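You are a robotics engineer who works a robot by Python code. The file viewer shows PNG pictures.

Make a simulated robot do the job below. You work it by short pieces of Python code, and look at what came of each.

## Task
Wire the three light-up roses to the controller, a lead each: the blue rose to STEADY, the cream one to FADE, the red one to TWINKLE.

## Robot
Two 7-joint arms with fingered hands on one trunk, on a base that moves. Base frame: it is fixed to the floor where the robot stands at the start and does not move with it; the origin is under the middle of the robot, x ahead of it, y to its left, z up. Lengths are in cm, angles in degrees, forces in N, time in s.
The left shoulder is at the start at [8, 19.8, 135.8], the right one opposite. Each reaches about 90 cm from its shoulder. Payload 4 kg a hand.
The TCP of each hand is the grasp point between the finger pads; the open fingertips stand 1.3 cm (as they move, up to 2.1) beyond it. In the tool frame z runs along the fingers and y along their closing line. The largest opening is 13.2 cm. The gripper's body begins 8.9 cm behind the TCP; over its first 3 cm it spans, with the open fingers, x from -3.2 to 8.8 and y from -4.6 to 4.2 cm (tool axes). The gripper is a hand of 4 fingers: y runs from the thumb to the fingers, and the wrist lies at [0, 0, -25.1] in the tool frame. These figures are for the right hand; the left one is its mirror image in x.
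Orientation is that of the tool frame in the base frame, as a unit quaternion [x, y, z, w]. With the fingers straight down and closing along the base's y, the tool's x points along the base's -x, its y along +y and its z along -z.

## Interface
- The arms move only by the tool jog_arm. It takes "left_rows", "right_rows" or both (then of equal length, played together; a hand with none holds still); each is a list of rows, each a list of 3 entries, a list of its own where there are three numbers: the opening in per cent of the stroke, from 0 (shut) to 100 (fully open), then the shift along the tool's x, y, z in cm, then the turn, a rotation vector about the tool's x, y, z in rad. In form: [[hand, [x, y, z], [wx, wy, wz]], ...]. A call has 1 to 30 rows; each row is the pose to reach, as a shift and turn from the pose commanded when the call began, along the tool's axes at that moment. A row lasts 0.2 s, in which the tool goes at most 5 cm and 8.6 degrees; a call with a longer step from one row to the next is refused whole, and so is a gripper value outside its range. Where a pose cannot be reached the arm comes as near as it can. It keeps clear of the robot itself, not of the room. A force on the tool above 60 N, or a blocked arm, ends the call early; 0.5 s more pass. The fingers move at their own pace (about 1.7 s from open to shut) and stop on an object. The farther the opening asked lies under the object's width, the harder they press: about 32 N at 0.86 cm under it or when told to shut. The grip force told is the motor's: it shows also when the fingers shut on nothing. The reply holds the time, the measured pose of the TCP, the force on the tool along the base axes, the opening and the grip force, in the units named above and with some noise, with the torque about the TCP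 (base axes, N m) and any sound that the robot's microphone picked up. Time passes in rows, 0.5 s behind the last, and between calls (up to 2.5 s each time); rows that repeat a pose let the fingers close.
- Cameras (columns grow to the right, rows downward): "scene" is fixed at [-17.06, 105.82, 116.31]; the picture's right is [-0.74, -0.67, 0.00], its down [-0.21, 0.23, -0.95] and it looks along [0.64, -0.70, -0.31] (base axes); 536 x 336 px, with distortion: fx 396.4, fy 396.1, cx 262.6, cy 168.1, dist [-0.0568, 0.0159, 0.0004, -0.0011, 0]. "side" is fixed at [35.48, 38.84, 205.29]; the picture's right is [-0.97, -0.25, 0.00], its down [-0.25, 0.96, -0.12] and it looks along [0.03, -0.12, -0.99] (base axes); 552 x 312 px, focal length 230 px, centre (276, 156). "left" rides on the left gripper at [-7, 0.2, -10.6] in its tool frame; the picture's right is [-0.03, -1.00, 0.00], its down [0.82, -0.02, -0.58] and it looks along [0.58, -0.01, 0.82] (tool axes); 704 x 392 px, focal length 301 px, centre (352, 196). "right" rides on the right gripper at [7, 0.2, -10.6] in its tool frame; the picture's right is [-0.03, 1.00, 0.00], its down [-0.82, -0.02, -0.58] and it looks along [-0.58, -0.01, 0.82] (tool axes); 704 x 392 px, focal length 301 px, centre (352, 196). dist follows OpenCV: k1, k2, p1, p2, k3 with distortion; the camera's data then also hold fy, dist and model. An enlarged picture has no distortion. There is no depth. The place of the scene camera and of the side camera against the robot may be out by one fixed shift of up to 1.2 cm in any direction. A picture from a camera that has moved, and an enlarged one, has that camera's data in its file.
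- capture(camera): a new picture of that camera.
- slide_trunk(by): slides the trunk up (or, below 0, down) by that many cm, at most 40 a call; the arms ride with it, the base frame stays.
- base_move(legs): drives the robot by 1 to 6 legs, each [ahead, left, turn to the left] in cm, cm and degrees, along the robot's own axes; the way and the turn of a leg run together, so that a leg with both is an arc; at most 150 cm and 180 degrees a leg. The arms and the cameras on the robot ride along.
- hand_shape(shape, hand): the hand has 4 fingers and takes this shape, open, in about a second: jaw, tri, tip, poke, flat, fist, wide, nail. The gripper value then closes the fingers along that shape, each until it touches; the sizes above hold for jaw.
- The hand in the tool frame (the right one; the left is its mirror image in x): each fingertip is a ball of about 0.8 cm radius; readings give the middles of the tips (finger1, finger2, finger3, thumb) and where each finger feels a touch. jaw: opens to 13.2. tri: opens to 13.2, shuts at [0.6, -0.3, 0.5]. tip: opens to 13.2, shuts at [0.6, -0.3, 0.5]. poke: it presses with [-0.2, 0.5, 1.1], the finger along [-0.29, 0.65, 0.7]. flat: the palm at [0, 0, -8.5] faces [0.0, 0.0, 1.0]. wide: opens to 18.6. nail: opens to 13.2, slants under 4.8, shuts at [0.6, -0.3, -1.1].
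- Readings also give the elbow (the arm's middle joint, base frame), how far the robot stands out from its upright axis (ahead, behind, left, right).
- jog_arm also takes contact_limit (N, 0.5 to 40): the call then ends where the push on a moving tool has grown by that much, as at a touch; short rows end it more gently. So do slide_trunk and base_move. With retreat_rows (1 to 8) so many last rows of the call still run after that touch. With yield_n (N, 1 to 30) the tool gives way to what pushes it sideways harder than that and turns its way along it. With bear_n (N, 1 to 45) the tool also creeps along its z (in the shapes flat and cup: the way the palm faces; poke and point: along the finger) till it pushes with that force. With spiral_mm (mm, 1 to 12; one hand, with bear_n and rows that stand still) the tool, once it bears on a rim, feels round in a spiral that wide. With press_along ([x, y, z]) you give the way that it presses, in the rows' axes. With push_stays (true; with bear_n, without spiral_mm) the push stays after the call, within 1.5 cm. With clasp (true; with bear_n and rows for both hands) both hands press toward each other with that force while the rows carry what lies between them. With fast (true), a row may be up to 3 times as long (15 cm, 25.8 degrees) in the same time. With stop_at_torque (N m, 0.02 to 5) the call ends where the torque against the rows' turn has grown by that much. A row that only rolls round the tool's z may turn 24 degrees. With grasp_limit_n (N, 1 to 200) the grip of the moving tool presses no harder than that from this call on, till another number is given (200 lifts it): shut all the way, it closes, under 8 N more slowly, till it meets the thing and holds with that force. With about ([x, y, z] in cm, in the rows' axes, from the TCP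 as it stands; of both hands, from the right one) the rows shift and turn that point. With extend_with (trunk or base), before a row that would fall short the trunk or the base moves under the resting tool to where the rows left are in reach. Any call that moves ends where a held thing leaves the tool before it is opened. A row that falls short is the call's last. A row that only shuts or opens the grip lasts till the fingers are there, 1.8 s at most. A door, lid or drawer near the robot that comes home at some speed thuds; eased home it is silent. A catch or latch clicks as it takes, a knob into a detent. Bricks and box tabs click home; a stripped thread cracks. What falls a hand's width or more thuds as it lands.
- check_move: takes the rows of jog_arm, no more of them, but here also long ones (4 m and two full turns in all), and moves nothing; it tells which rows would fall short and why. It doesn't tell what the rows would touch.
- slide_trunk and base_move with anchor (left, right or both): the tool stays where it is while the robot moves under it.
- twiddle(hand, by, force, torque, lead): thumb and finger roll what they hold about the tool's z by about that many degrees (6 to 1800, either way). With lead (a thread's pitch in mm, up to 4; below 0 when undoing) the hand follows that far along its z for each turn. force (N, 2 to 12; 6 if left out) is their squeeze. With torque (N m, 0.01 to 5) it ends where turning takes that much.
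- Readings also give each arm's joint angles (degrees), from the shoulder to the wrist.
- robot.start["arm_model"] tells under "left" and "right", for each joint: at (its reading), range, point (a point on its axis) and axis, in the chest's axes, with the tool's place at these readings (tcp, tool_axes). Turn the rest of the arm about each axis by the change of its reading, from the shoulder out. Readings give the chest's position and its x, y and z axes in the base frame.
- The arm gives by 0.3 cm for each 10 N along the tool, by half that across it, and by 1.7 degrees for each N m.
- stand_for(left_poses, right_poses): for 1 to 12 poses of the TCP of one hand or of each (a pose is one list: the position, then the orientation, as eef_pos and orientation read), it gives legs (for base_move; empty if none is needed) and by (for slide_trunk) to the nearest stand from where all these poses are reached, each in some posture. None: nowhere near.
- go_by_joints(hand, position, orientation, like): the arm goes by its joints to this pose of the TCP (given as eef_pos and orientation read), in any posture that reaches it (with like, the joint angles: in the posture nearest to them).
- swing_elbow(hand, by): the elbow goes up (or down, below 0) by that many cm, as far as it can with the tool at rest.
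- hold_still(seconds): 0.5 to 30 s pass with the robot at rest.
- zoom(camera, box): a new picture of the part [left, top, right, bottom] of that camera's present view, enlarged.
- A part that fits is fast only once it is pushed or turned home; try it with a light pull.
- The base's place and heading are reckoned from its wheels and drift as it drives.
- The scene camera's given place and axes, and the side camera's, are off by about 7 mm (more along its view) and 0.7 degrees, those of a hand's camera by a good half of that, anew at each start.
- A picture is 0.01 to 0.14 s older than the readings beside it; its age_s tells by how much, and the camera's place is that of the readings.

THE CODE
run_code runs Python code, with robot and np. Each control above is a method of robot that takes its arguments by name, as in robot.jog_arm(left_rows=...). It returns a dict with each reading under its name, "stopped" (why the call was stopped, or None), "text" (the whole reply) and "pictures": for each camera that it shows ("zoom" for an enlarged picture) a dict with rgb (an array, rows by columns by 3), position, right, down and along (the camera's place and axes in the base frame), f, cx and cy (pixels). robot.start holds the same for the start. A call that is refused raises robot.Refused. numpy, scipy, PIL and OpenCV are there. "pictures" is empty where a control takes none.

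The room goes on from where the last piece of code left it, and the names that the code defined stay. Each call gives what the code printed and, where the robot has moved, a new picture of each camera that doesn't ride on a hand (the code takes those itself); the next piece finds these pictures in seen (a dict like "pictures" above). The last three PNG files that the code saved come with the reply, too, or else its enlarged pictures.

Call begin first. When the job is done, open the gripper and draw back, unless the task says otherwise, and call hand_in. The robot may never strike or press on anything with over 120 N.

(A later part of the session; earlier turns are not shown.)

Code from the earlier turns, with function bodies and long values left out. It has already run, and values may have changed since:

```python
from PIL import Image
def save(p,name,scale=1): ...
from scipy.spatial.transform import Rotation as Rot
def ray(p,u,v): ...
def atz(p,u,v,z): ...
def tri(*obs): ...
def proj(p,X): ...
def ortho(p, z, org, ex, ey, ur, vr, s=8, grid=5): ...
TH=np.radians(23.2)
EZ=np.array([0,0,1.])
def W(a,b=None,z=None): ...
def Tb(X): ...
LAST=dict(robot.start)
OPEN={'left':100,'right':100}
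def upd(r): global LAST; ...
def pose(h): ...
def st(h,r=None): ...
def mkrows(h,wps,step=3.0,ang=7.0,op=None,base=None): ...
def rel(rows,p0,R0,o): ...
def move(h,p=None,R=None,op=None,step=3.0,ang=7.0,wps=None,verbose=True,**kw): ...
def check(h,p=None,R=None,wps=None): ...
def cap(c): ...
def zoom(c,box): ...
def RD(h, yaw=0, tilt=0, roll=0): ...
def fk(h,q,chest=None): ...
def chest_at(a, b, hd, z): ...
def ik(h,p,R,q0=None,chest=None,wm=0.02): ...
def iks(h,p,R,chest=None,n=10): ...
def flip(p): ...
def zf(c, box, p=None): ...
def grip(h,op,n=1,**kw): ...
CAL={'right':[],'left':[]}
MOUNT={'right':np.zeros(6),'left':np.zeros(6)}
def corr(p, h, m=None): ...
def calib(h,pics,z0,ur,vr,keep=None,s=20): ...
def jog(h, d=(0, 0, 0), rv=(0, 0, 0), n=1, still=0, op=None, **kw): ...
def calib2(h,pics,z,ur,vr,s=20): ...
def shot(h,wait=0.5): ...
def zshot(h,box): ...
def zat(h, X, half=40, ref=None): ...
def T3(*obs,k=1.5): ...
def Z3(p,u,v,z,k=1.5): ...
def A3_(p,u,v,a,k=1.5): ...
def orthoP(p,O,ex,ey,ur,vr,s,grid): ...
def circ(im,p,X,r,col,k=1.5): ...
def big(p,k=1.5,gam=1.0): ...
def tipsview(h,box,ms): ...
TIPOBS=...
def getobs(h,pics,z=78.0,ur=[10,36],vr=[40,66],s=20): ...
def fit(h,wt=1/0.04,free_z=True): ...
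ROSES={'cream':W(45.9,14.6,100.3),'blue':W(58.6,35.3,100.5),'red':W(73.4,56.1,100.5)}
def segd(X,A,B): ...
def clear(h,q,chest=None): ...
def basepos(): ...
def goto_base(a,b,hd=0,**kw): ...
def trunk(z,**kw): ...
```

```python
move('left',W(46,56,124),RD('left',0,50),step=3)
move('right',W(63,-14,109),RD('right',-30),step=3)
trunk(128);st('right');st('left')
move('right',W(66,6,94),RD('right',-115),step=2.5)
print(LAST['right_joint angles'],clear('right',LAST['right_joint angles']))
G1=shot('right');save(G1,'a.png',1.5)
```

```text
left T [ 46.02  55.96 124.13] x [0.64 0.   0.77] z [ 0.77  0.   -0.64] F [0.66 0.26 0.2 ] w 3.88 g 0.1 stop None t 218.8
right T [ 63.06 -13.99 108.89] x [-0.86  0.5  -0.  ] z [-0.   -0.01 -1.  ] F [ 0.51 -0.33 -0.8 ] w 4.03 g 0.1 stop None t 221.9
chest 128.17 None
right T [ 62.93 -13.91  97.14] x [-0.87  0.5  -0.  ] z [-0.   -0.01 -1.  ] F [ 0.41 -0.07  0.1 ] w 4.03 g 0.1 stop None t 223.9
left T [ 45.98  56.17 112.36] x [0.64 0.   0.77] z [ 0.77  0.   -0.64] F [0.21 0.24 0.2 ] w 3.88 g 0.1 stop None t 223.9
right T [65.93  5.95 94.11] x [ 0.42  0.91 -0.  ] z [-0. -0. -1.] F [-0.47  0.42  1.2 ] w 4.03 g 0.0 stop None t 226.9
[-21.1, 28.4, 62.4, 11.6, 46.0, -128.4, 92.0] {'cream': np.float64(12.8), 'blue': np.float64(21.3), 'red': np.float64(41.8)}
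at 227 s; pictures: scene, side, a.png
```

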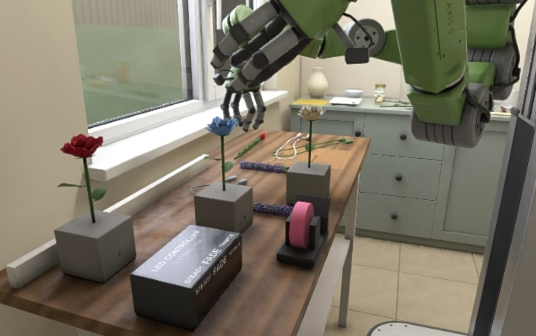

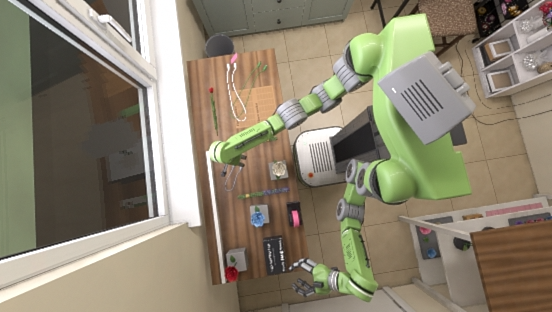

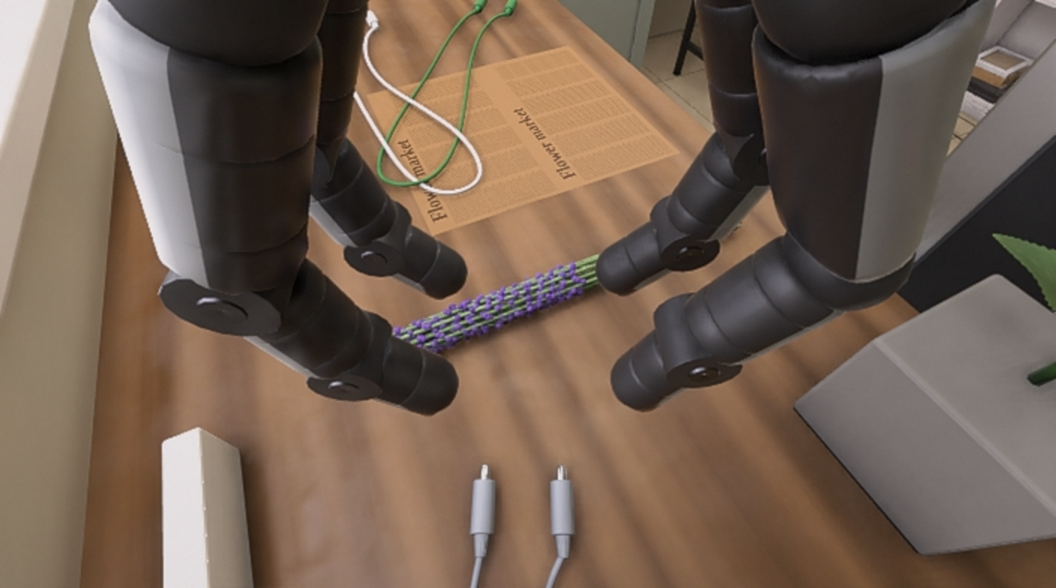

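```python
for n,pts in dict(front=[(561,465),(561,481),(562,535),(562,557)],back=[(485,464),(484,480),(482,533),(481,555)]).items():
    print(n,[Z3(G1,*uv,78.62) for uv in pts])
move('right',W(66.3,11.3,85),RD('right',-115),op=20,step=1.5)
print(LAST['right_joint angles'],clear('right',LAST['right_joint angles']))
G2=shot('right');G2z=zat('right',W(65.5,9.5,78.6),65);save(G2z,'a.png',1.5)
```

```text
front [array([64.61,  6.87, 78.62]), array([65.01,  7.6 , 78.62]), array([66.2 ,  9.89, 78.62]), array([66.66, 10.74, 78.62])]
back [array([68.34,  4.99, 78.62]), array([68.72,  5.73, 78.62]), array([69.8 ,  8.03, 78.62]), array([70.22,  8.91, 78.62])]
right T [66.16 11.22 84.89] x [0.43 0.9  0.01] z [-0.    0.01 -1.  ] F [-0.26  0.66  0.9 ] w 2.59 g 0.1 stop None t 229.5
[-25.8, 35.2, 41.5, 15.4, 37.0, -112.1, 87.5] {'cream': np.float64(7.5), 'blue': np.float64(16.5), 'red': np.float64(36.7)}
at 230 s; pictures: scene, side, a.png
```

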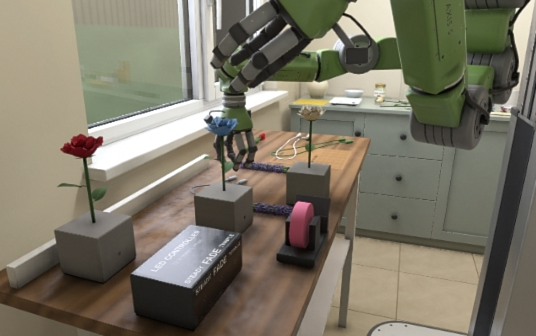

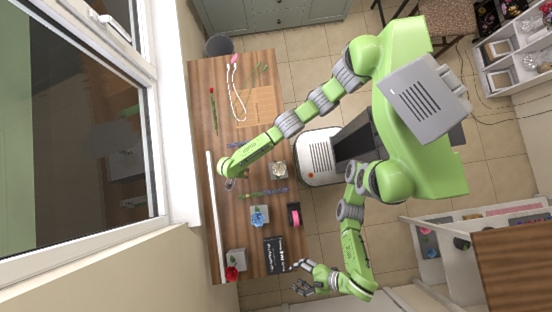

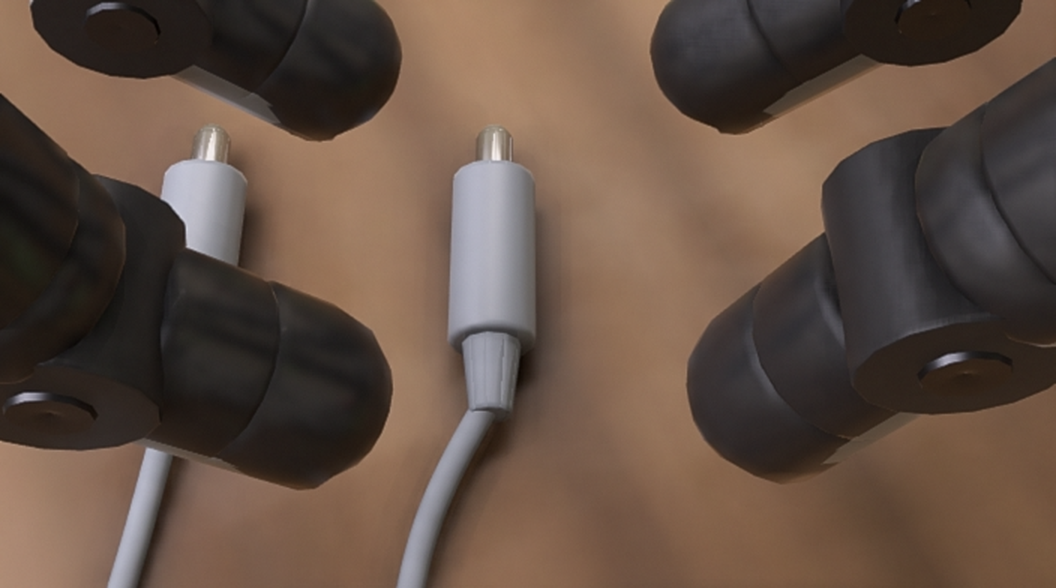

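```python
r=robot.capture(camera='right');print(r.keys());print(r['text'][:300])
CT={}
for h in('left','right'):
    ps=CAL[h]+[TIPOBS[h][0]]
    ts=[p['tcp'][1].T@(p['position']-p['tcp'][0]) for p in ps]
    Rs=Rot.from_matrix([p['tcp'][1].T@np.c_[p['right'],p['down'],p['along']] for p in ps])
    print(h,np.mean(ts,0),np.std(ts,0),np.round(Rs.mean().as_matrix().T,4).tolist())
    CT[h]=(np.array([7 if h=='right' else -7,0.2,-10.6]),Rs.mean().as_matrix())
pts=[Z3(G2z,*uv,78.6) for uv in[(494,125),(495,173),(492,341),(491,410),(450,257),(535,257)]];print(pts)
d=pts[1]-pts[2];print('yaw',np.degrees(np.arctan2(d[1],d[0])),np.linalg.norm(d),np.linalg.norm(pts[0]-pts[1]),np.linalg.norm(pts[3]-pts[2]),np.linalg.norm(pts[4]-pts[5]))
```

```text
dict_keys(['stopped', 'text', 'taken', 'pictures'])
taken
left [ -7.05   0.12 -10.63] [0.1  0.09 0.08] [[0.0244, 0.9997, 0.0005], [-0.8157, 0.0196, 0.5781], [0.5779, -0.0145, 0.816]]
right [  6.91   0.17 -10.65] [0.09 0.07 0.1 ] [[0.0243, -0.9997, 0.0014], [0.8155, 0.0207, 0.5784], [-0.5782, -0.0129, 0.8158]]
[array([64.7 ,  6.82, 78.6 ]), array([65.05,  7.58, 78.6 ]), array([66.23,  9.94, 78.6 ]), array([66.67, 10.81, 78.6 ]), array([66.2 ,  8.54, 78.6 ]), array([65.15,  9.06, 78.6 ])]
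yaw -116.68271117914075 2.640044290291125 0.8377186844488066 0.9698522595815441 1.169642411504348
at 230 s; pictures: none, as the robot has not moved
```

```python
for h in('left','right'):
    CT[h]=(np.array([6.97 if h=='right' else -6.97,0.16,-10.63]),CT[h][1])
    raw=TIPOBS[h][0];C=np.c_[raw['right'],raw['down'],raw['along']];R=C@CT[h][1].T
    raw['tcp']=(raw['position']-R@CT[h][0],R)
    x=fit(h);MOUNT[h]=x[:6]
def tcam(p,h):
    q=dict(p);q['position']=CT[h][0].copy();q['right'],q['down'],q['along']=CT[h][1].T.copy()
    return corr(q,h)
def campose(p,h):
    # tool pose implied by the (corrected) picture
    t=tcam(p,h);R=np.c_[p['right'],p['down'],p['along']]@np.c_[t['right'],t['down'],t['along']].T
    return p['position']-R@t['position'],R
def avgpose(h,n=4):
    ps=[];qs=[]
    for i in range(n):
        p=corr(flip(zoom(h,[300,170,400,226])),h);a,b=campose(p,h);ps.append(a);qs.append(b)
    return np.mean(ps,0),Rot.from_matrix(qs).mean().as_matrix(),np.std(ps,0)
print(avgpose('right'),pose('right')[0])
```

```text
left m [ 0.08 -0.23  0.66] [-0.12 -0.24 -0.03] z 78.79618952762138 med 0.007589262320314649 tip err [-0.04  0.02  0.   -0.    0.    0.02  0.05 -0.03] nuis 0.12708401864867427 0.09205907110029027
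right m [-0.07 -0.05  0.37] [-0.   -0.35 -0.05] z 78.1986889244112 med 0.007145069878941257 tip err [-0.07  0.03 -0.03 -0.02  0.06  0.03  0.07 -0.03] nuis 0.09742944049962596 0.10738541212851917
(array([56.6 , 36.47, 84.85]), array([[ 0.04,  1.  , -0.  ],
       [ 1.  , -0.04,  0.01],
       [ 0.01, -0.  , -1.  ]]), array([0., 0., 0.])) [56.41 36.36 84.91]
at 230 s; pictures: 253_zoom.png, 254_zoom.png, 255_zoom.png
```

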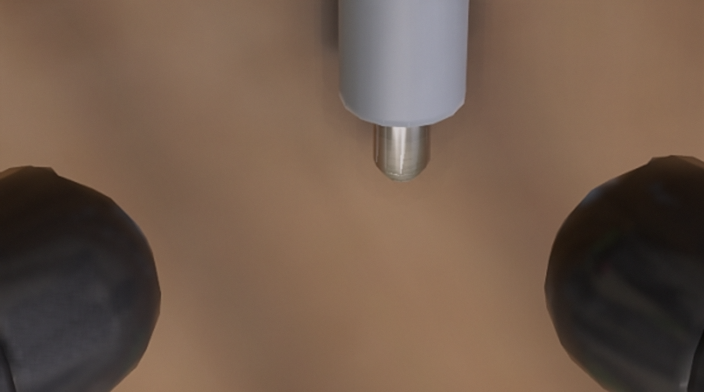

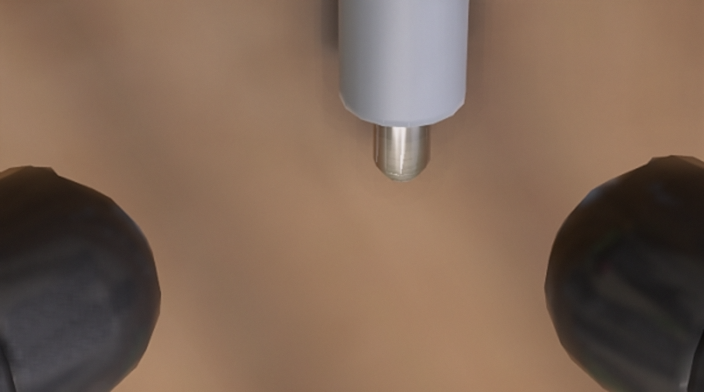

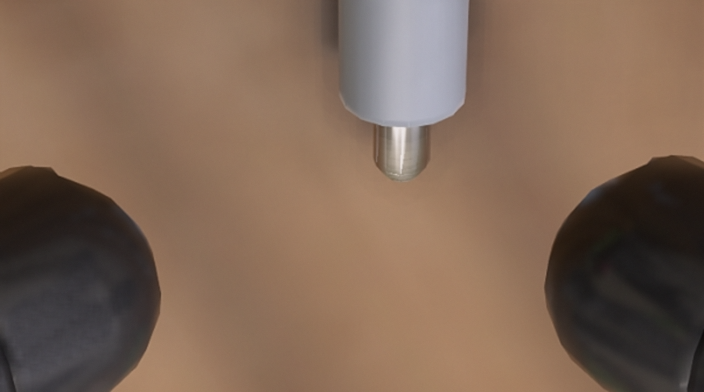

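```python
def fwd(yaw): return np.array([np.cos(np.radians(yaw)),np.sin(np.radians(yaw)),0])
def TZ(p,h,u,v,z,k=1.5):
    # pixel -> point on level z, in the TOOL frame
    t=tcam(p,h);P,R=campose(p,h);o,d=ray(t,(u+.5)/k-.5,(v+.5)/k-.5)
    n=R.T@EZ;return o+d*((z-P[2])-n@o)/(n@d)
def fine(h,p,R,n=2,**kw):
    # small corrective move from the measured pose
    p0,R0=pose(h);return jog(h,Tb(p-p0),Tb(np.degrees(Rot.from_matrix(R@R0.T).as_rotvec())),n=n,**kw)
tg=np.array([65.05,7.58,0])-3.5*fwd(-116.7)
move('right',W(tg[0],tg[1],80.4),RD('right',-116.7),op=23,step=1.0)
G3=shot('right');G3z=zshot('right',[250,150,460,300]);save(G3z,'a.png',1.5)
```

```text
right T [66.79 10.65 80.53] x [ 0.45  0.89 -0.  ] z [-0. -0. -1.] F [-0.2  -0.46 -0.3 ] w 3.05 g 0.1 stop None t 231.6
at 232 s; pictures: scene, side, a.png
```

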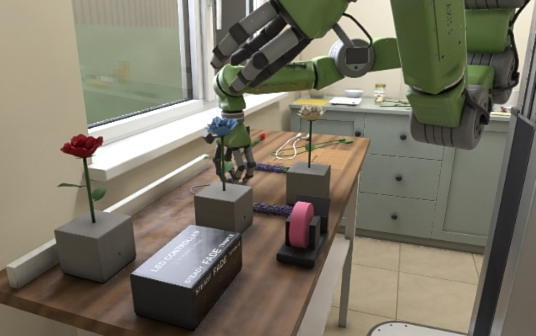

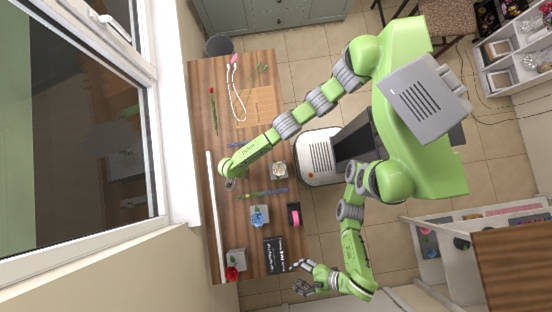

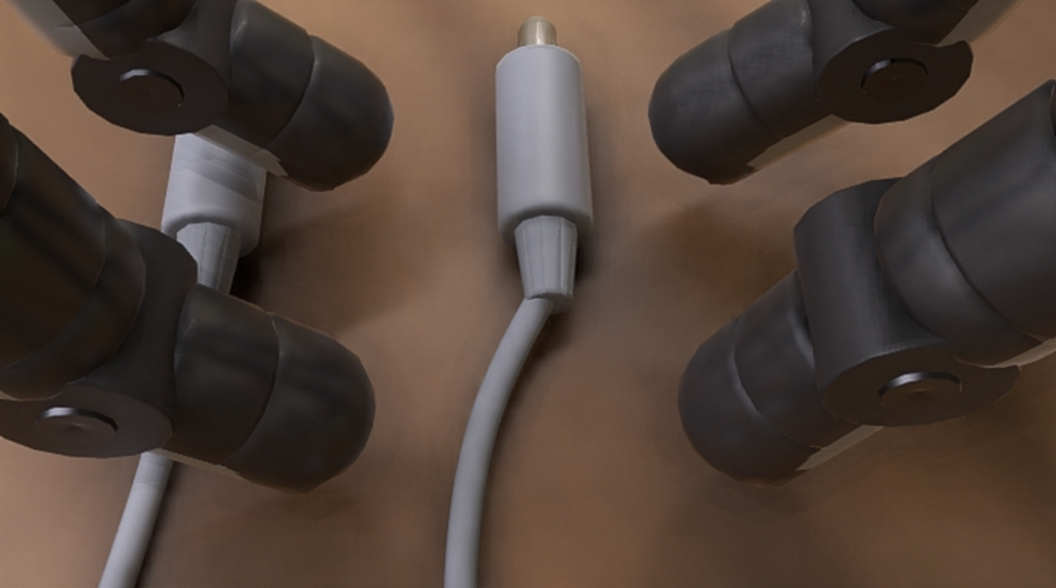

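```python
def tjog(h,d=(0,0,0),rv=(0,0,0),n=1,still=0,op=None,**kw):
    if op is not None: OPEN[h]=op
    rows=[[OPEN[h],(np.array(d,float)*i/n).tolist(),(np.radians(rv)*i/n).tolist()] for i in range(1,n+1)]
    rows+=[rows[-1]]*still
    return upd(robot.jog_arm(**{h+'_rows':rows},**kw))
pts=[TZ(G3z,'right',*uv,78.6) for uv in[(537,16),(538,66),(546,226),(547,299)]];print(pts)
d=pts[1]-pts[2];print(np.degrees(np.arctan2(d[1],-d[0])))
tjog('right',(pts[1][0]+3.5,(pts[1][1]+pts[2][1])/2,0.5),n=2)
for i in range(8):
    r=tjog('right',(0,0,0.15),still=3)
    print(r['right_eef_pos'][2],r['right_mean force'],r.get('right_touch'))
    if r['right_mean force'][2]>2: break
G4=shot('right',0);G4z=zshot('right',[250,150,460,300]);save(G4z,'a.png',1.5);print(LAST['right_fingertips'])
```

```text
[array([-4.72, -0.3 ,  1.91]), array([-3.8 , -0.28,  1.9 ]), array([-1.2, -0.3,  1.9]), array([-0.17, -0.27,  1.89])]
0.2686998457328043
79.84 [0.0, -0.06, 0.18] None
79.51 [0.0, 0.29, -0.2] None
79.5 [0.03, -0.01, 0.47] [None, None, None, [2.03, -2.64, 1.4]]
79.48 [0.77, 0.23, 2.05] [[1.98, 2.38, 1.45], [-1.74, 2.22, 1.36], [-1.58, -2.26, 1.44], [2.01, -2.57, 1.41]]
[[1.86, 2.24, 0.48], [-1.8, 2.3, 0.51], [-1.78, -2.24, 0.46], [1.72, -2.29, 0.54]]
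at 236 s; pictures: scene, side, a.png
```

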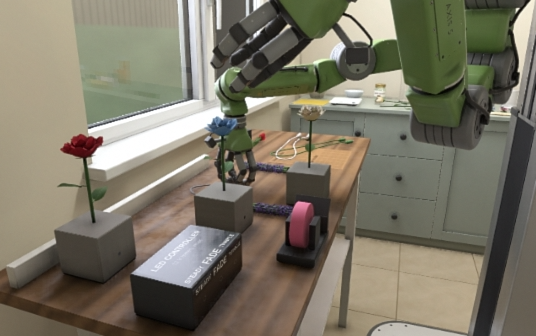

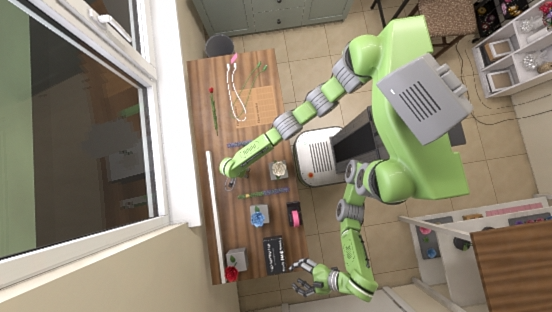

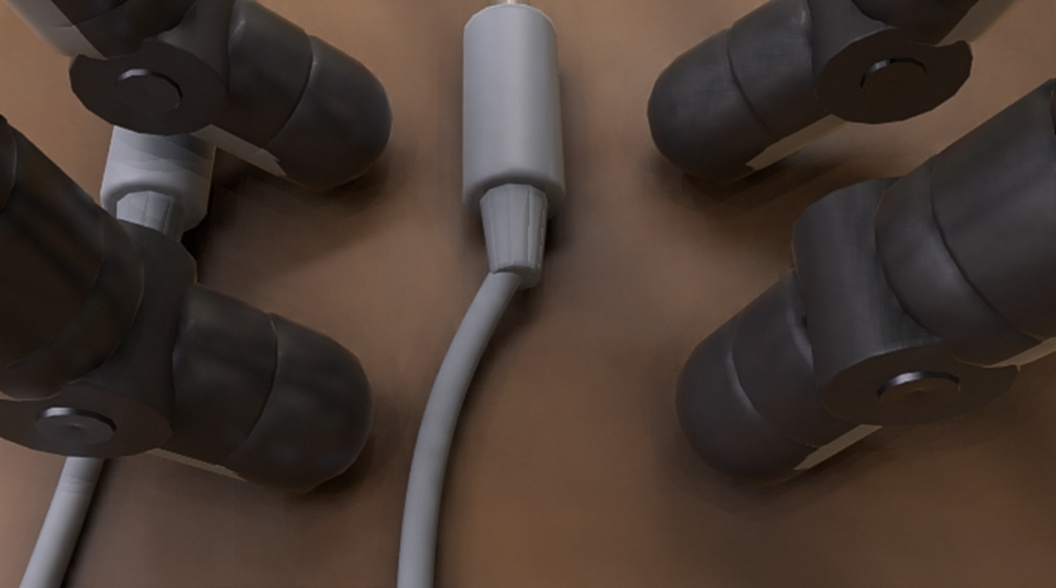

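```python
OPEN['right']=4
r=upd(robot.jog_arm(right_rows=[[4,[0,0,0],[0,0,0]]]*3,grasp_limit_n=10,bear_n=1.5));st('right');print(r['right_fingertips'],r.get('right_touch'))
BOX=[250,125,460,275]
G5z=zshot('right',BOX);save(G5z,'a.png',1.5)
r=tjog('right',(0,0,-2),n=4,still=2);st('right');print(r['right_fingertips'],r.get('right_touch'))
G6z=zshot('right',BOX);save(G6z,'b.png',1.5)
```

```text
right T [66.38 10.56 79.4 ] x [ 0.45  0.89 -0.  ] z [-0. -0. -1.] F [ 0.22  0.01 -0.2 ] w 0.77 g 10.3 stop stopped in row 3 (right hand): the held thing left the tool; the commanded pose is now the measured one t 237.8
[[1.9, 0.59, 0.19], [-1.75, 1.04, 0.46], [-1.77, -1.1, 0.44], [1.81, -0.66, 0.3]] [None, [-1.82, 0.55, 0.61], [-1.74, -0.68, 0.64], None]
right T [66.36 10.77 81.37] x [ 0.45  0.89 -0.  ] z [-0. -0. -1.] F [-0.14 -0.59  0.1 ] w 0.67 g 0.1 stop None t 239.7
[[1.83, 1.07, 0.47], [-1.77, 1.15, 0.54], [-1.81, -1.26, 0.43], [1.79, -1.17, 0.53]] [None, [-1.95, 0.46, 0.67], [-1.8, -0.54, 0.79], None]
at 240 s; pictures: scene, side, a.png, b.png
```

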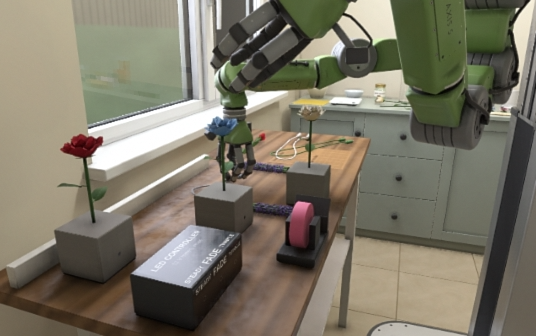

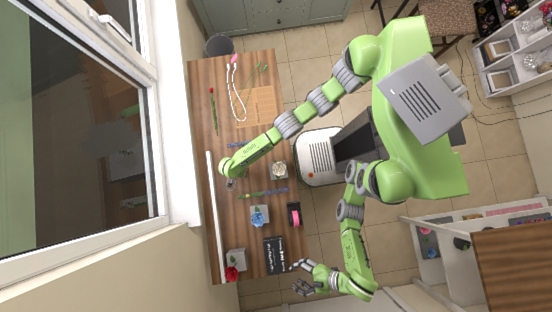

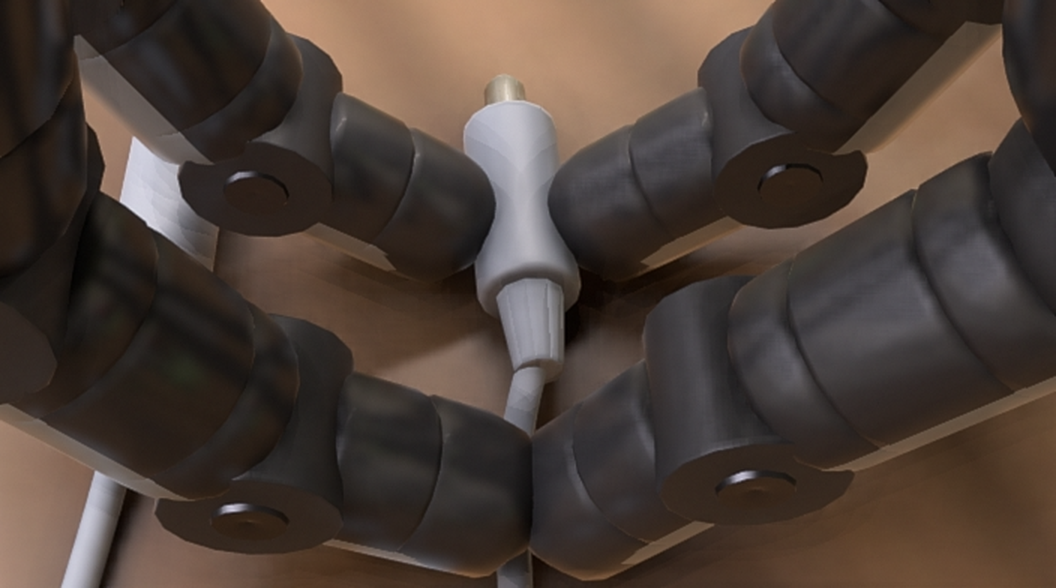

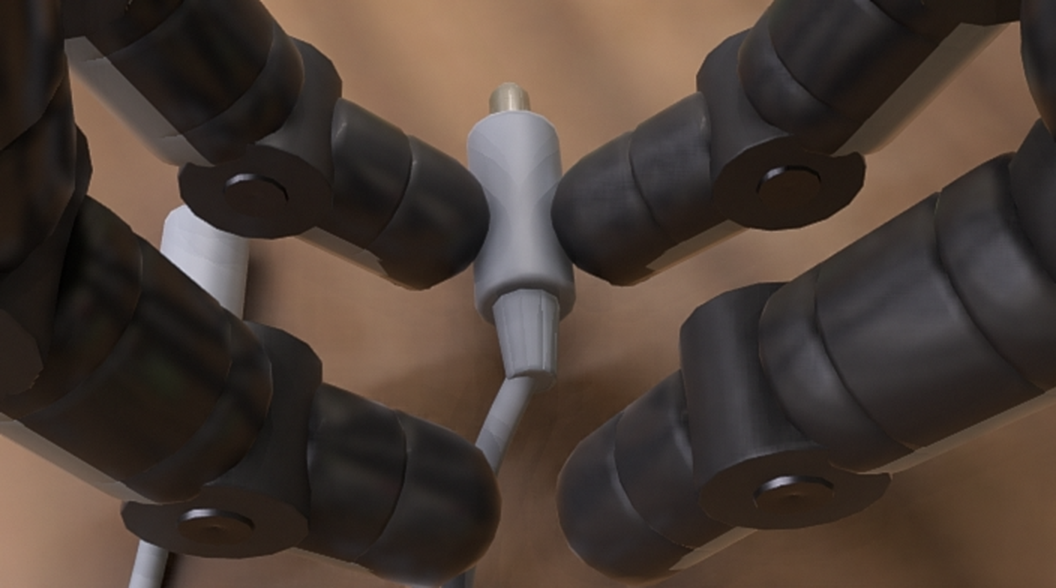

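```python
r=tjog('right',(0,0,1.7),n=5,still=2);st('right');print(r['right_mean force'])
for i in range(4):
    r=tjog('right',(0,0,0.12),still=3)
    print(r['right_eef_pos'][2],r['right_mean force'],r.get('right_touch'))
    if r['right_mean force'][2]>2: break
save(zshot('right',BOX),'a.png',1.5)
r=grip('right',0,n=3,grasp_limit_n=20);st('right');print(r['right_fingertips'],r.get('right_touch'))
save(zshot('right',BOX),'b.png',1.5)
r=tjog('right',(0,0,-2),n=4,still=2);st('right');print(r['right_fingertips'],r.get('right_touch'))
G7z=zshot('right',BOX);save(G7z,'c.png',1.5)
```

```text
right T [66.31 10.53 79.83] x [ 0.45  0.89 -0.  ] z [-0. -0. -1.] F [1.04 0.64 0.2 ] w 0.66 g 0.0 stop None t 241.6
[0.2, 0.07, -0.29]
79.65 [-0.27, -0.11, 0.15] [None, [-1.91, 0.53, 0.69], [-1.84, -0.54, 0.78], None]
79.61 [0.29, -0.92, 2.94] [None, [-1.91, 0.62, 0.76], [-1.73, -0.49, 0.73], None]
right T [66.42 10.56 79.77] x [ 0.45  0.89 -0.  ] z [ 0. -0. -1.] F [ 0.77 -0.98  7.4 ] w 0.0 g 5.0 stop None t 244.9
[[1.75, 0.76, 0.77], [-1.83, 0.82, 0.56], [-1.78, -0.94, 0.47], [1.86, -0.41, 0.61]] [None, [-1.88, 0.43, 0.8], [-1.8, -0.48, 0.79], None]
right T [66.36 10.6  81.41] x [ 0.45  0.89 -0.  ] z [-0. -0. -1.] F [ 0.09 -0.04 -1.  ] w 0.0 g 13.5 stop None t 247.0
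[[1.83, 0.62, 0.56], [-1.77, 0.51, 0.39], [-1.79, -0.51, 0.39], [1.85, -0.37, 0.42]] None
at 247 s; pictures: scene, side, a.png, b.png, c.png
```

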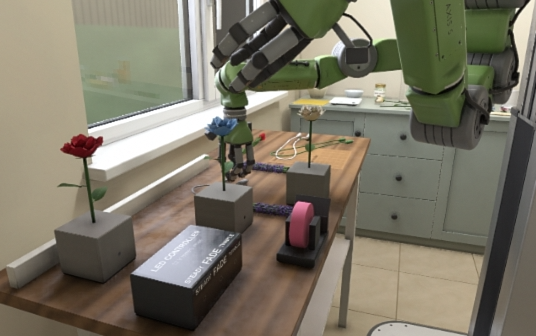

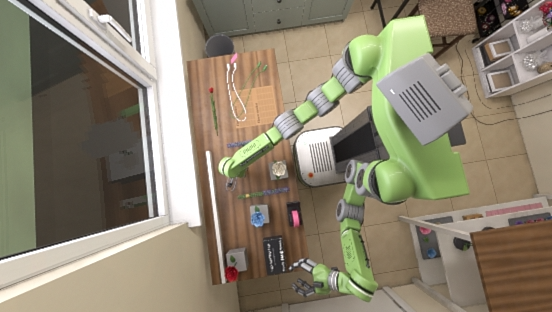

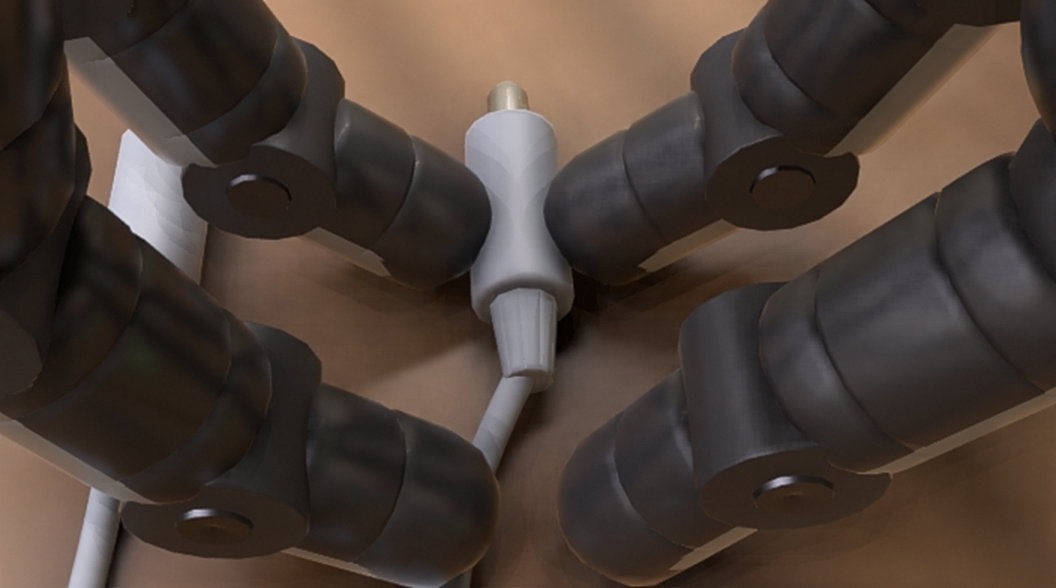

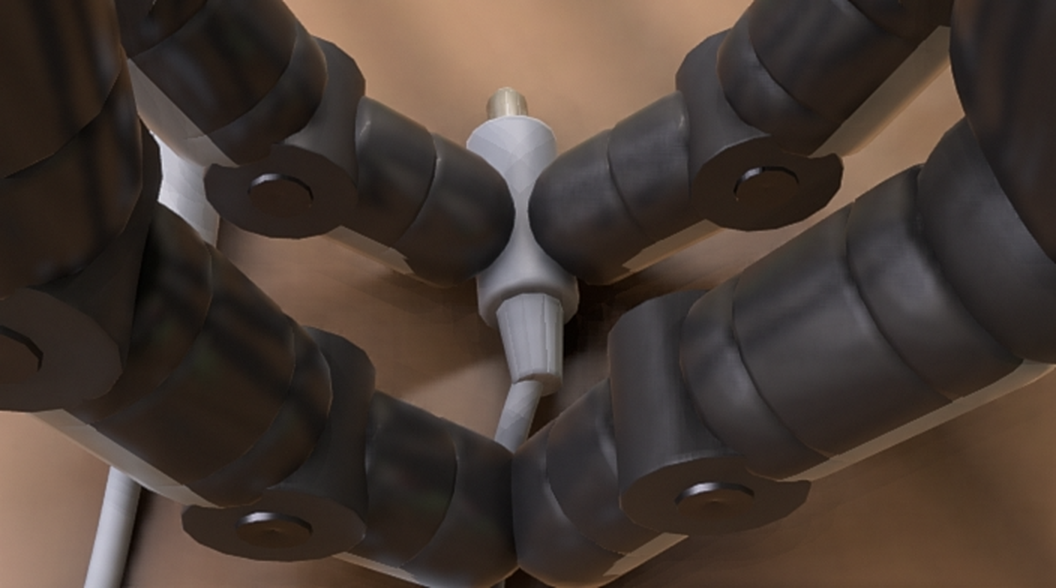

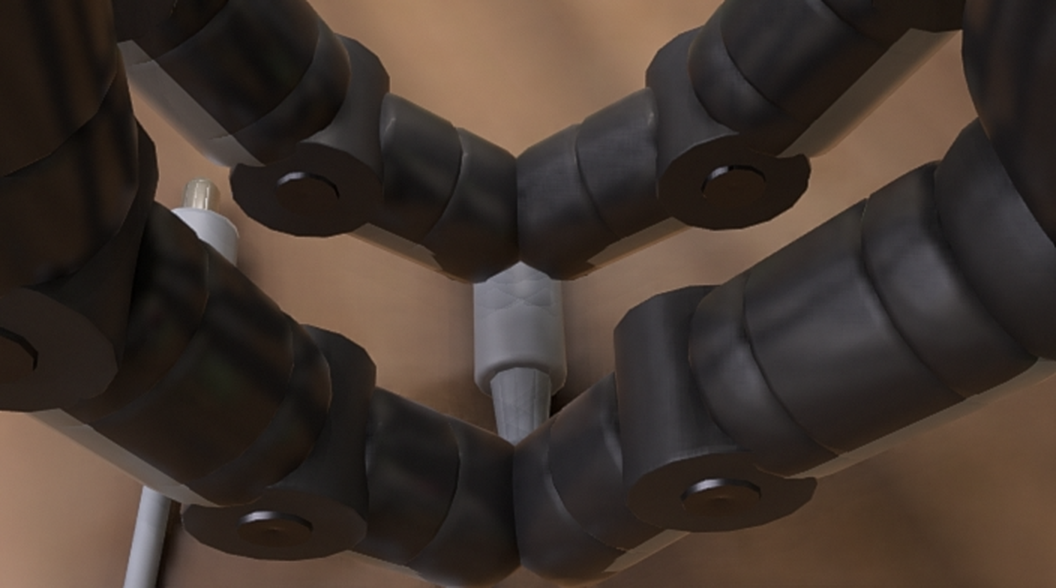

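```python
tjog('right',(0,0,-3),n=3)
upd(robot.hand_shape(shape='nail',hand='right'))
r=grip('right',19,n=2);st('right');print(r['right_fingertips'])
p,R=pose('right')
move('right',[p[0],p[1],79.6],R,step=1.0)
G8=shot('right');G8z=zshot('right',BOX);save(G8z,'a.png',1.5)
```

```text
right T [66.21 10.56 84.46] x [ 0.45  0.89 -0.  ] z [-0. -0. -1.] F [-0.46  0.2  -0.8 ] w 2.39 g 0.0 stop None t 251.7
[[1.7, 1.97, -1.12], [-1.76, 2.03, -1.09], [-1.82, -2.02, -1.09], [1.74, -1.95, -0.99]]
right T [66.21 10.57 79.6 ] x [ 0.45  0.89 -0.01] z [-0. -0. -1.] F [-0.51  0.33  0.1 ] w 2.39 g 0.0 stop None t 253.2
at 254 s; pictures: scene, side, a.png
```

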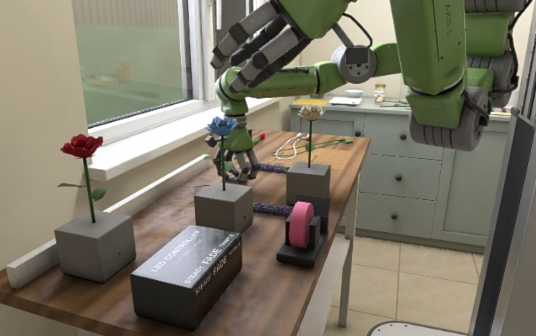

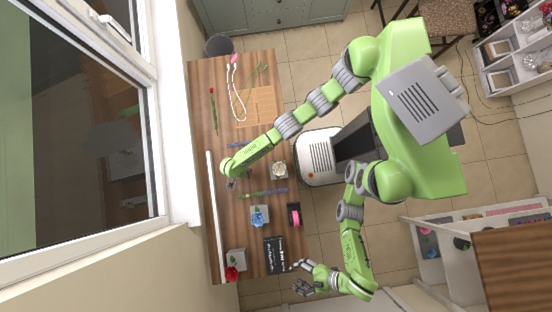

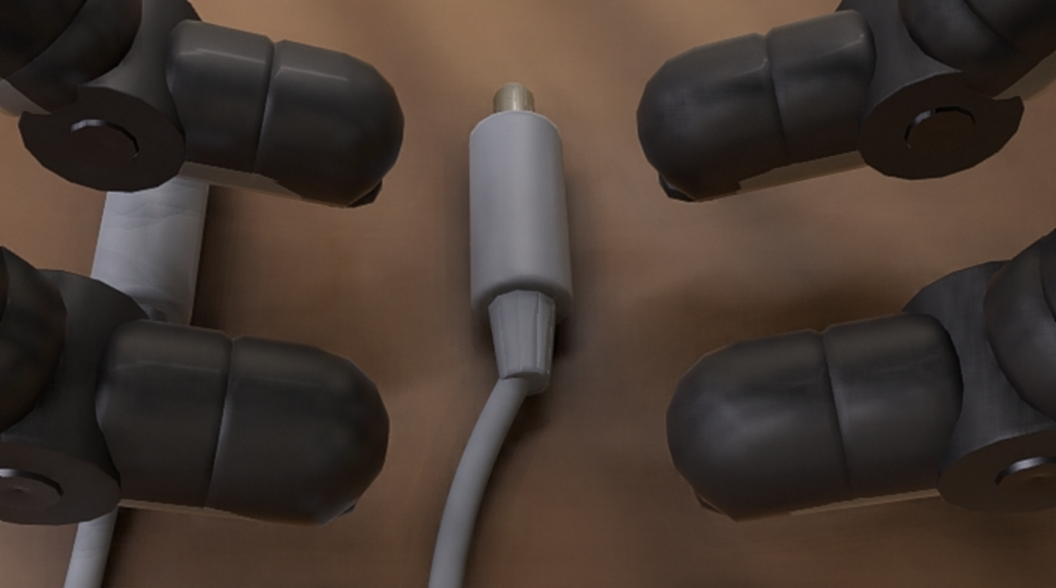

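```python
pts=[TZ(G8z,'right',*uv,78.6) for uv in[(513,83),(516,132),(522,303),(524,378)]];print(pts)
tjog('right',(pts[1][0]+3.5,(pts[1][1]+pts[2][1])/2,0.9),n=3)
for i in range(10):
    r=tjog('right',(0,0,0.15),still=3)
    print(r['right_eef_pos'][2],r['right_mean force'],r.get('right_touch'))
    if r['right_mean force'][2]>2.5: break
save(zshot('right',[200,100,510,275]),'a.png',1.5);print(LAST['right_fingertips'])
```

```text
[array([-4.47,  0.04,  1.02]), array([-3.59,  0.02,  1.02]), array([-0.92,  0.01,  1.01]), array([0.08, 0.01, 1.01])]
78.6 [0.02, -0.17, -0.07] None
78.31 [-0.07, 0.08, -0.27] None
78.26 [0.05, 0.13, 0.55] [None, [-1.83, 4.37, -0.9], None, None]
78.16 [0.17, -0.59, 2.81] [None, [-1.86, 4.44, -1.05], None, None]
[[1.7, 1.97, -1.12], [-1.76, 2.12, -1.12], [-1.82, -2.02, -1.09], [1.74, -1.95, -0.99]]
at 258 s; pictures: scene, side, a.png
```

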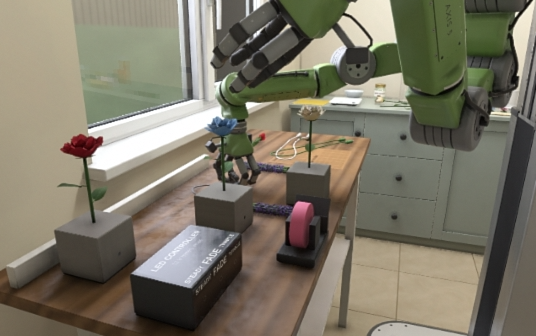

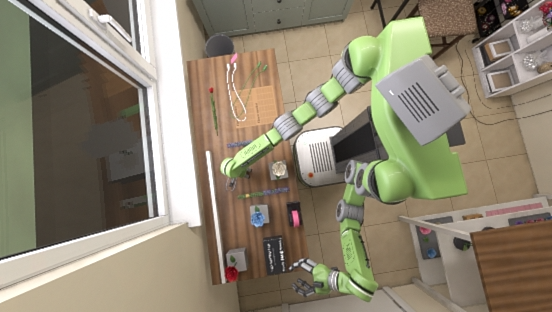

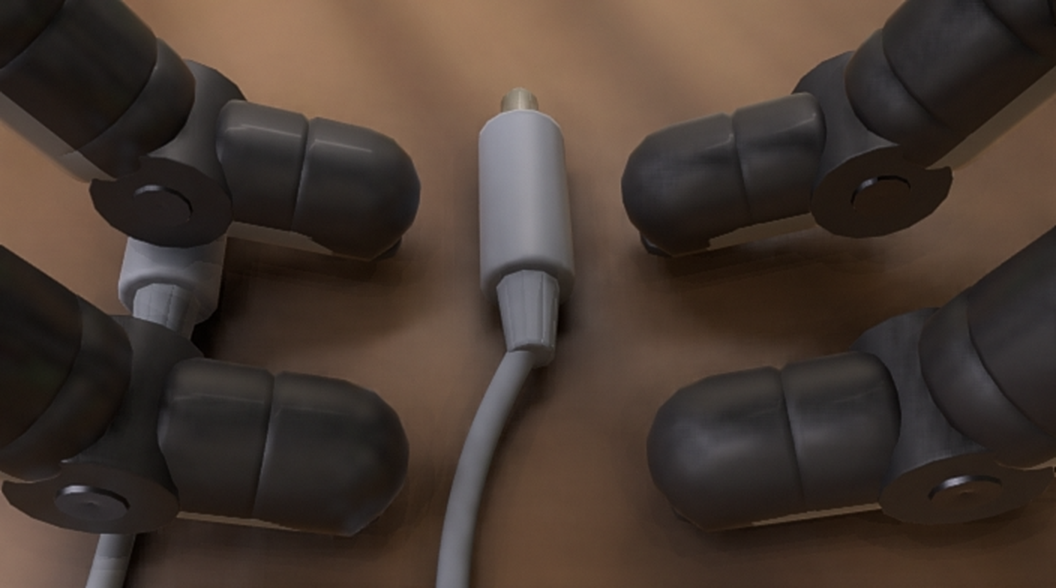

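```python
tjog('right',(0,0,-0.25))
r=grip('right',11,n=2);st('right');print(r['right_fingertips'],r.get('right_touch'))
for i in range(8):
    r=tjog('right',(0,0,0.15),still=3)
    print(r['right_eef_pos'][2],r['right_mean force'],r.get('right_touch'))
    if r['right_mean force'][2]>3: break
NB=[200,100,510,275]
save(zshot('right',NB),'a.png',1.5);print(LAST['right_fingertips'])
```

```text
right T [66.23 10.43 78.39] x [ 0.45  0.89 -0.  ] z [-0. -0. -1.] F [-0.84  0.58 -0.4 ] w 1.34 g 0.0 stop None t 260.7
[[1.76, 1.45, -1.06], [-1.84, 1.52, -1.07], [-1.75, -1.59, -1.07], [1.78, -1.51, -1.14]] None
78.35 [0.28, -0.02, 0.01] None
78.12 [-0.1, 0.03, 0.42] [None, [-1.78, 4.09, -0.9], None, None]
78.06 [-0.78, -0.15, 1.23] [None, [-1.81, 4.09, -0.95], None, None]
77.92 [-0.69, 0.03, 1.59] None
77.68 [0.14, 0.09, 1.15] [[1.73, 1.49, -0.32], [-1.79, 1.52, -0.28], None, [1.78, -1.48, -0.3]]
77.69 [0.16, -1.48, 4.02] [[1.79, 1.46, -0.37], None, [-1.78, -1.48, -0.28], [1.85, -1.45, -0.25]]
[[1.76, 1.45, -1.06], [-1.83, 1.51, -1.08], [-1.79, -1.55, -1.05], [1.78, -1.51, -1.14]]
at 267 s; pictures: scene, side, a.png
```

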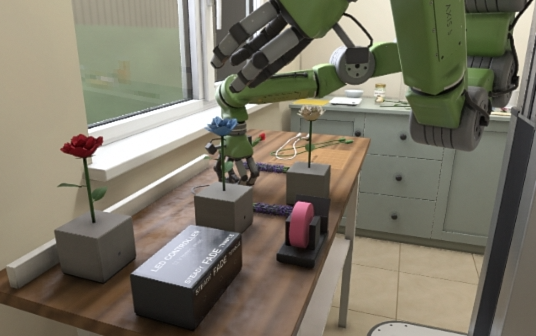

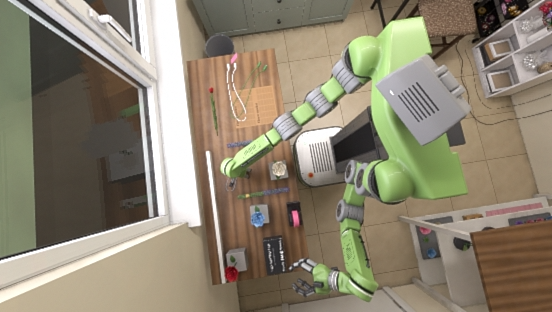

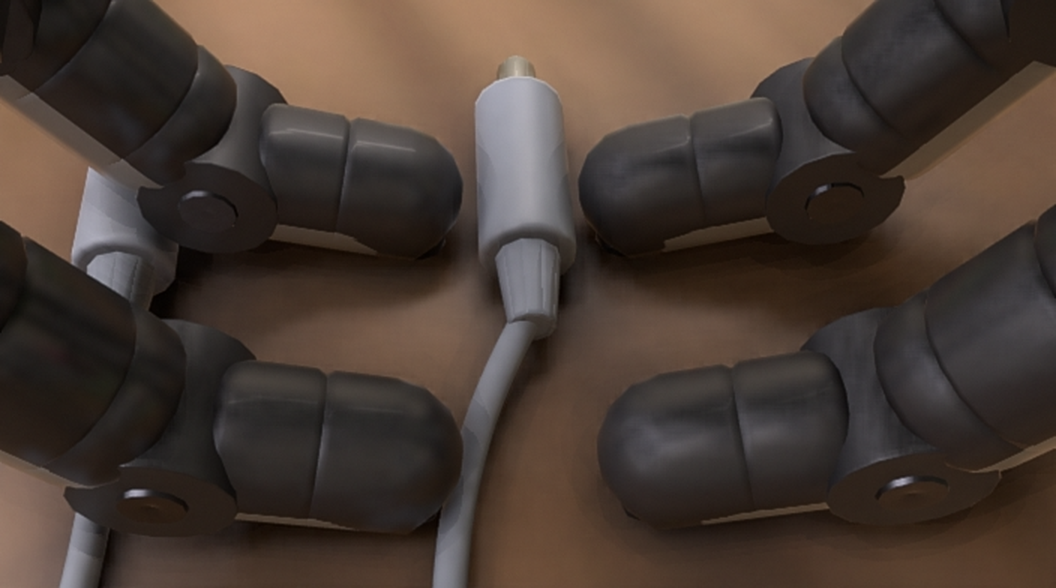

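```python
OPEN['right']=0
r=upd(robot.jog_arm(right_rows=[[0,[0,0,0],[0,0,0]]]*3,grasp_limit_n=5,bear_n=3));st('right');print(r['right_fingertips'],r.get('right_touch'))
save(zshot('right',NB),'a.png',1.5)
r=tjog('right',(0,0,-2.4),n=3,still=3);st('right');print(r['right_fingertips'],r.get('right_touch'))
H1=zshot('right',NB);save(H1,'b.png',1.5)
```

```text
right T [66.42 10.67 77.85] x [0.45 0.89 0.  ] z [ 0.  0. -1.] F [-0.22 -0.77  4.8 ] w 0.05 g 4.0 stop None t 267.9
[[1.85, 0.71, -0.92], [-1.89, 1.41, -0.9], [-1.87, -1.21, -1.0], [1.84, -0.73, -0.97]] [[1.72, 0.63, -0.15], None, None, [1.79, -0.38, -0.23]]
right T [66.21 10.57 79.89] x [ 0.45  0.89 -0.  ] z [-0. -0. -1.] F [ 0.66 -1.26 -0.6 ] w 0.1 g 5.8 stop None t 269.3
[[1.77, 0.57, -1.08], [-1.85, 1.25, -1.1], [-1.79, -1.13, -1.07], [1.82, -0.89, -1.0]] [None, [-1.94, 0.57, -0.81], [-1.78, -0.61, -0.91], None]
at 269 s; pictures: scene, side, a.png, b.png
```

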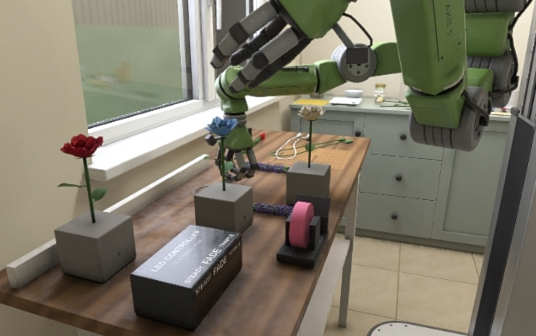

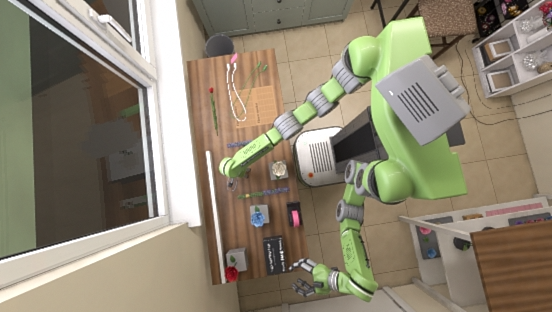

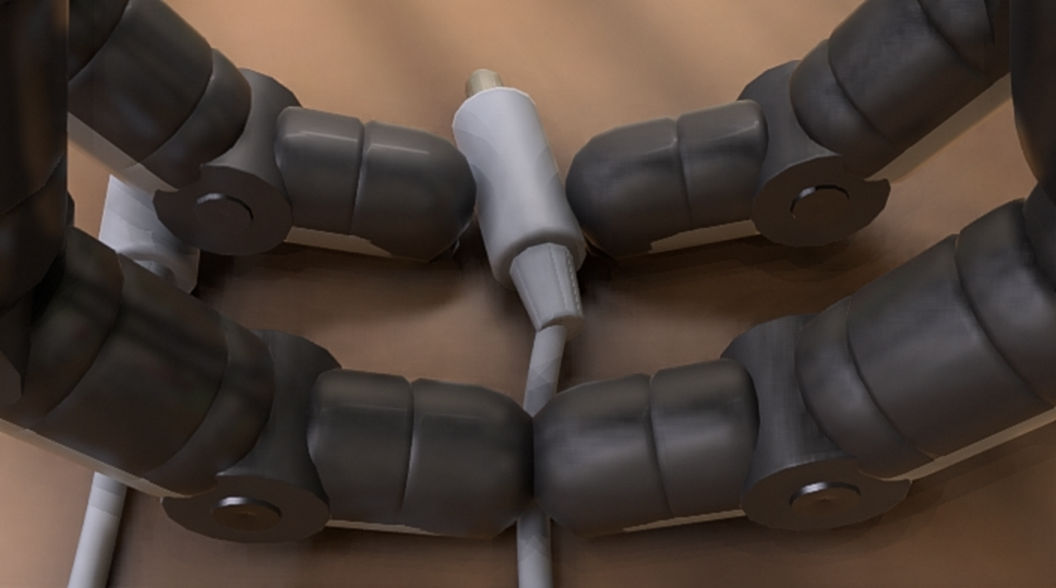

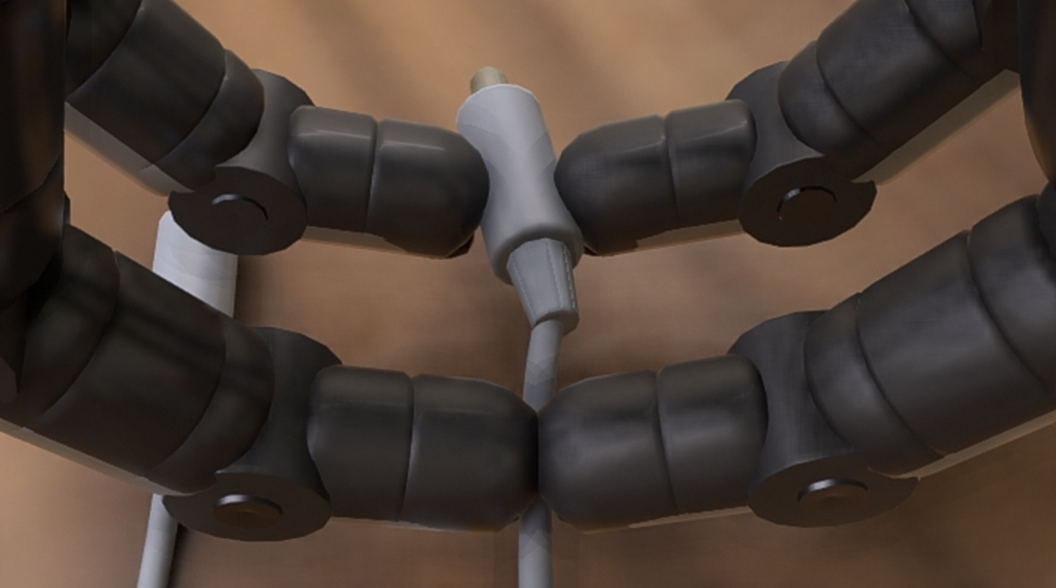

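```python
ims=[]
for g in(8,12,18,26):
    r=grip('right',0,n=4,grasp_limit_n=g);print(g,r['stopped'],r['right_width'],r['right_gripper_force'],r['right_fingertips'],r.get('right_touch'))
    ims.append(zshot('right',[280,110,420,235])['rgb'][:,150:550])
    if r['stopped']: break
Image.fromarray(np.hstack(ims).astype(np.uint8)).save('a.png')
```

```text
8 None 0.0 7.8 [[1.77, 0.57, -1.08], [-1.79, 1.02, -1.08], [-1.81, -1.11, -1.07], [1.8, -0.72, -1.08]] [None, [-1.91, 0.56, -0.88], [-1.81, -0.6, -1.01], None]
12 None 0.0 12.1 [[1.77, 0.57, -1.08], [-1.79, 1.02, -1.08], [-1.81, -1.11, -1.07], [1.8, -0.72, -1.08]] [None, [-2.04, 0.65, -0.89], [-1.68, -0.64, -0.86], None]
18 None 0.0 17.8 [[1.77, 0.57, -1.08], [-1.82, 1.1, -1.2], [-1.8, -1.14, -1.22], [1.8, -0.72, -1.08]] [None, [-2.01, 0.64, -0.94], [-1.68, -0.6, -0.92], None]
26 None 0.0 25.8 [[1.77, 0.57, -1.08], [-1.81, 0.95, -1.2], [-1.86, -1.0, -1.23], [1.8, -0.72, -1.08]] [None, [-2.0, 0.49, -0.96], [-1.75, -0.64, -0.85], None]
at 276 s; pictures: scene, side, a.png
```

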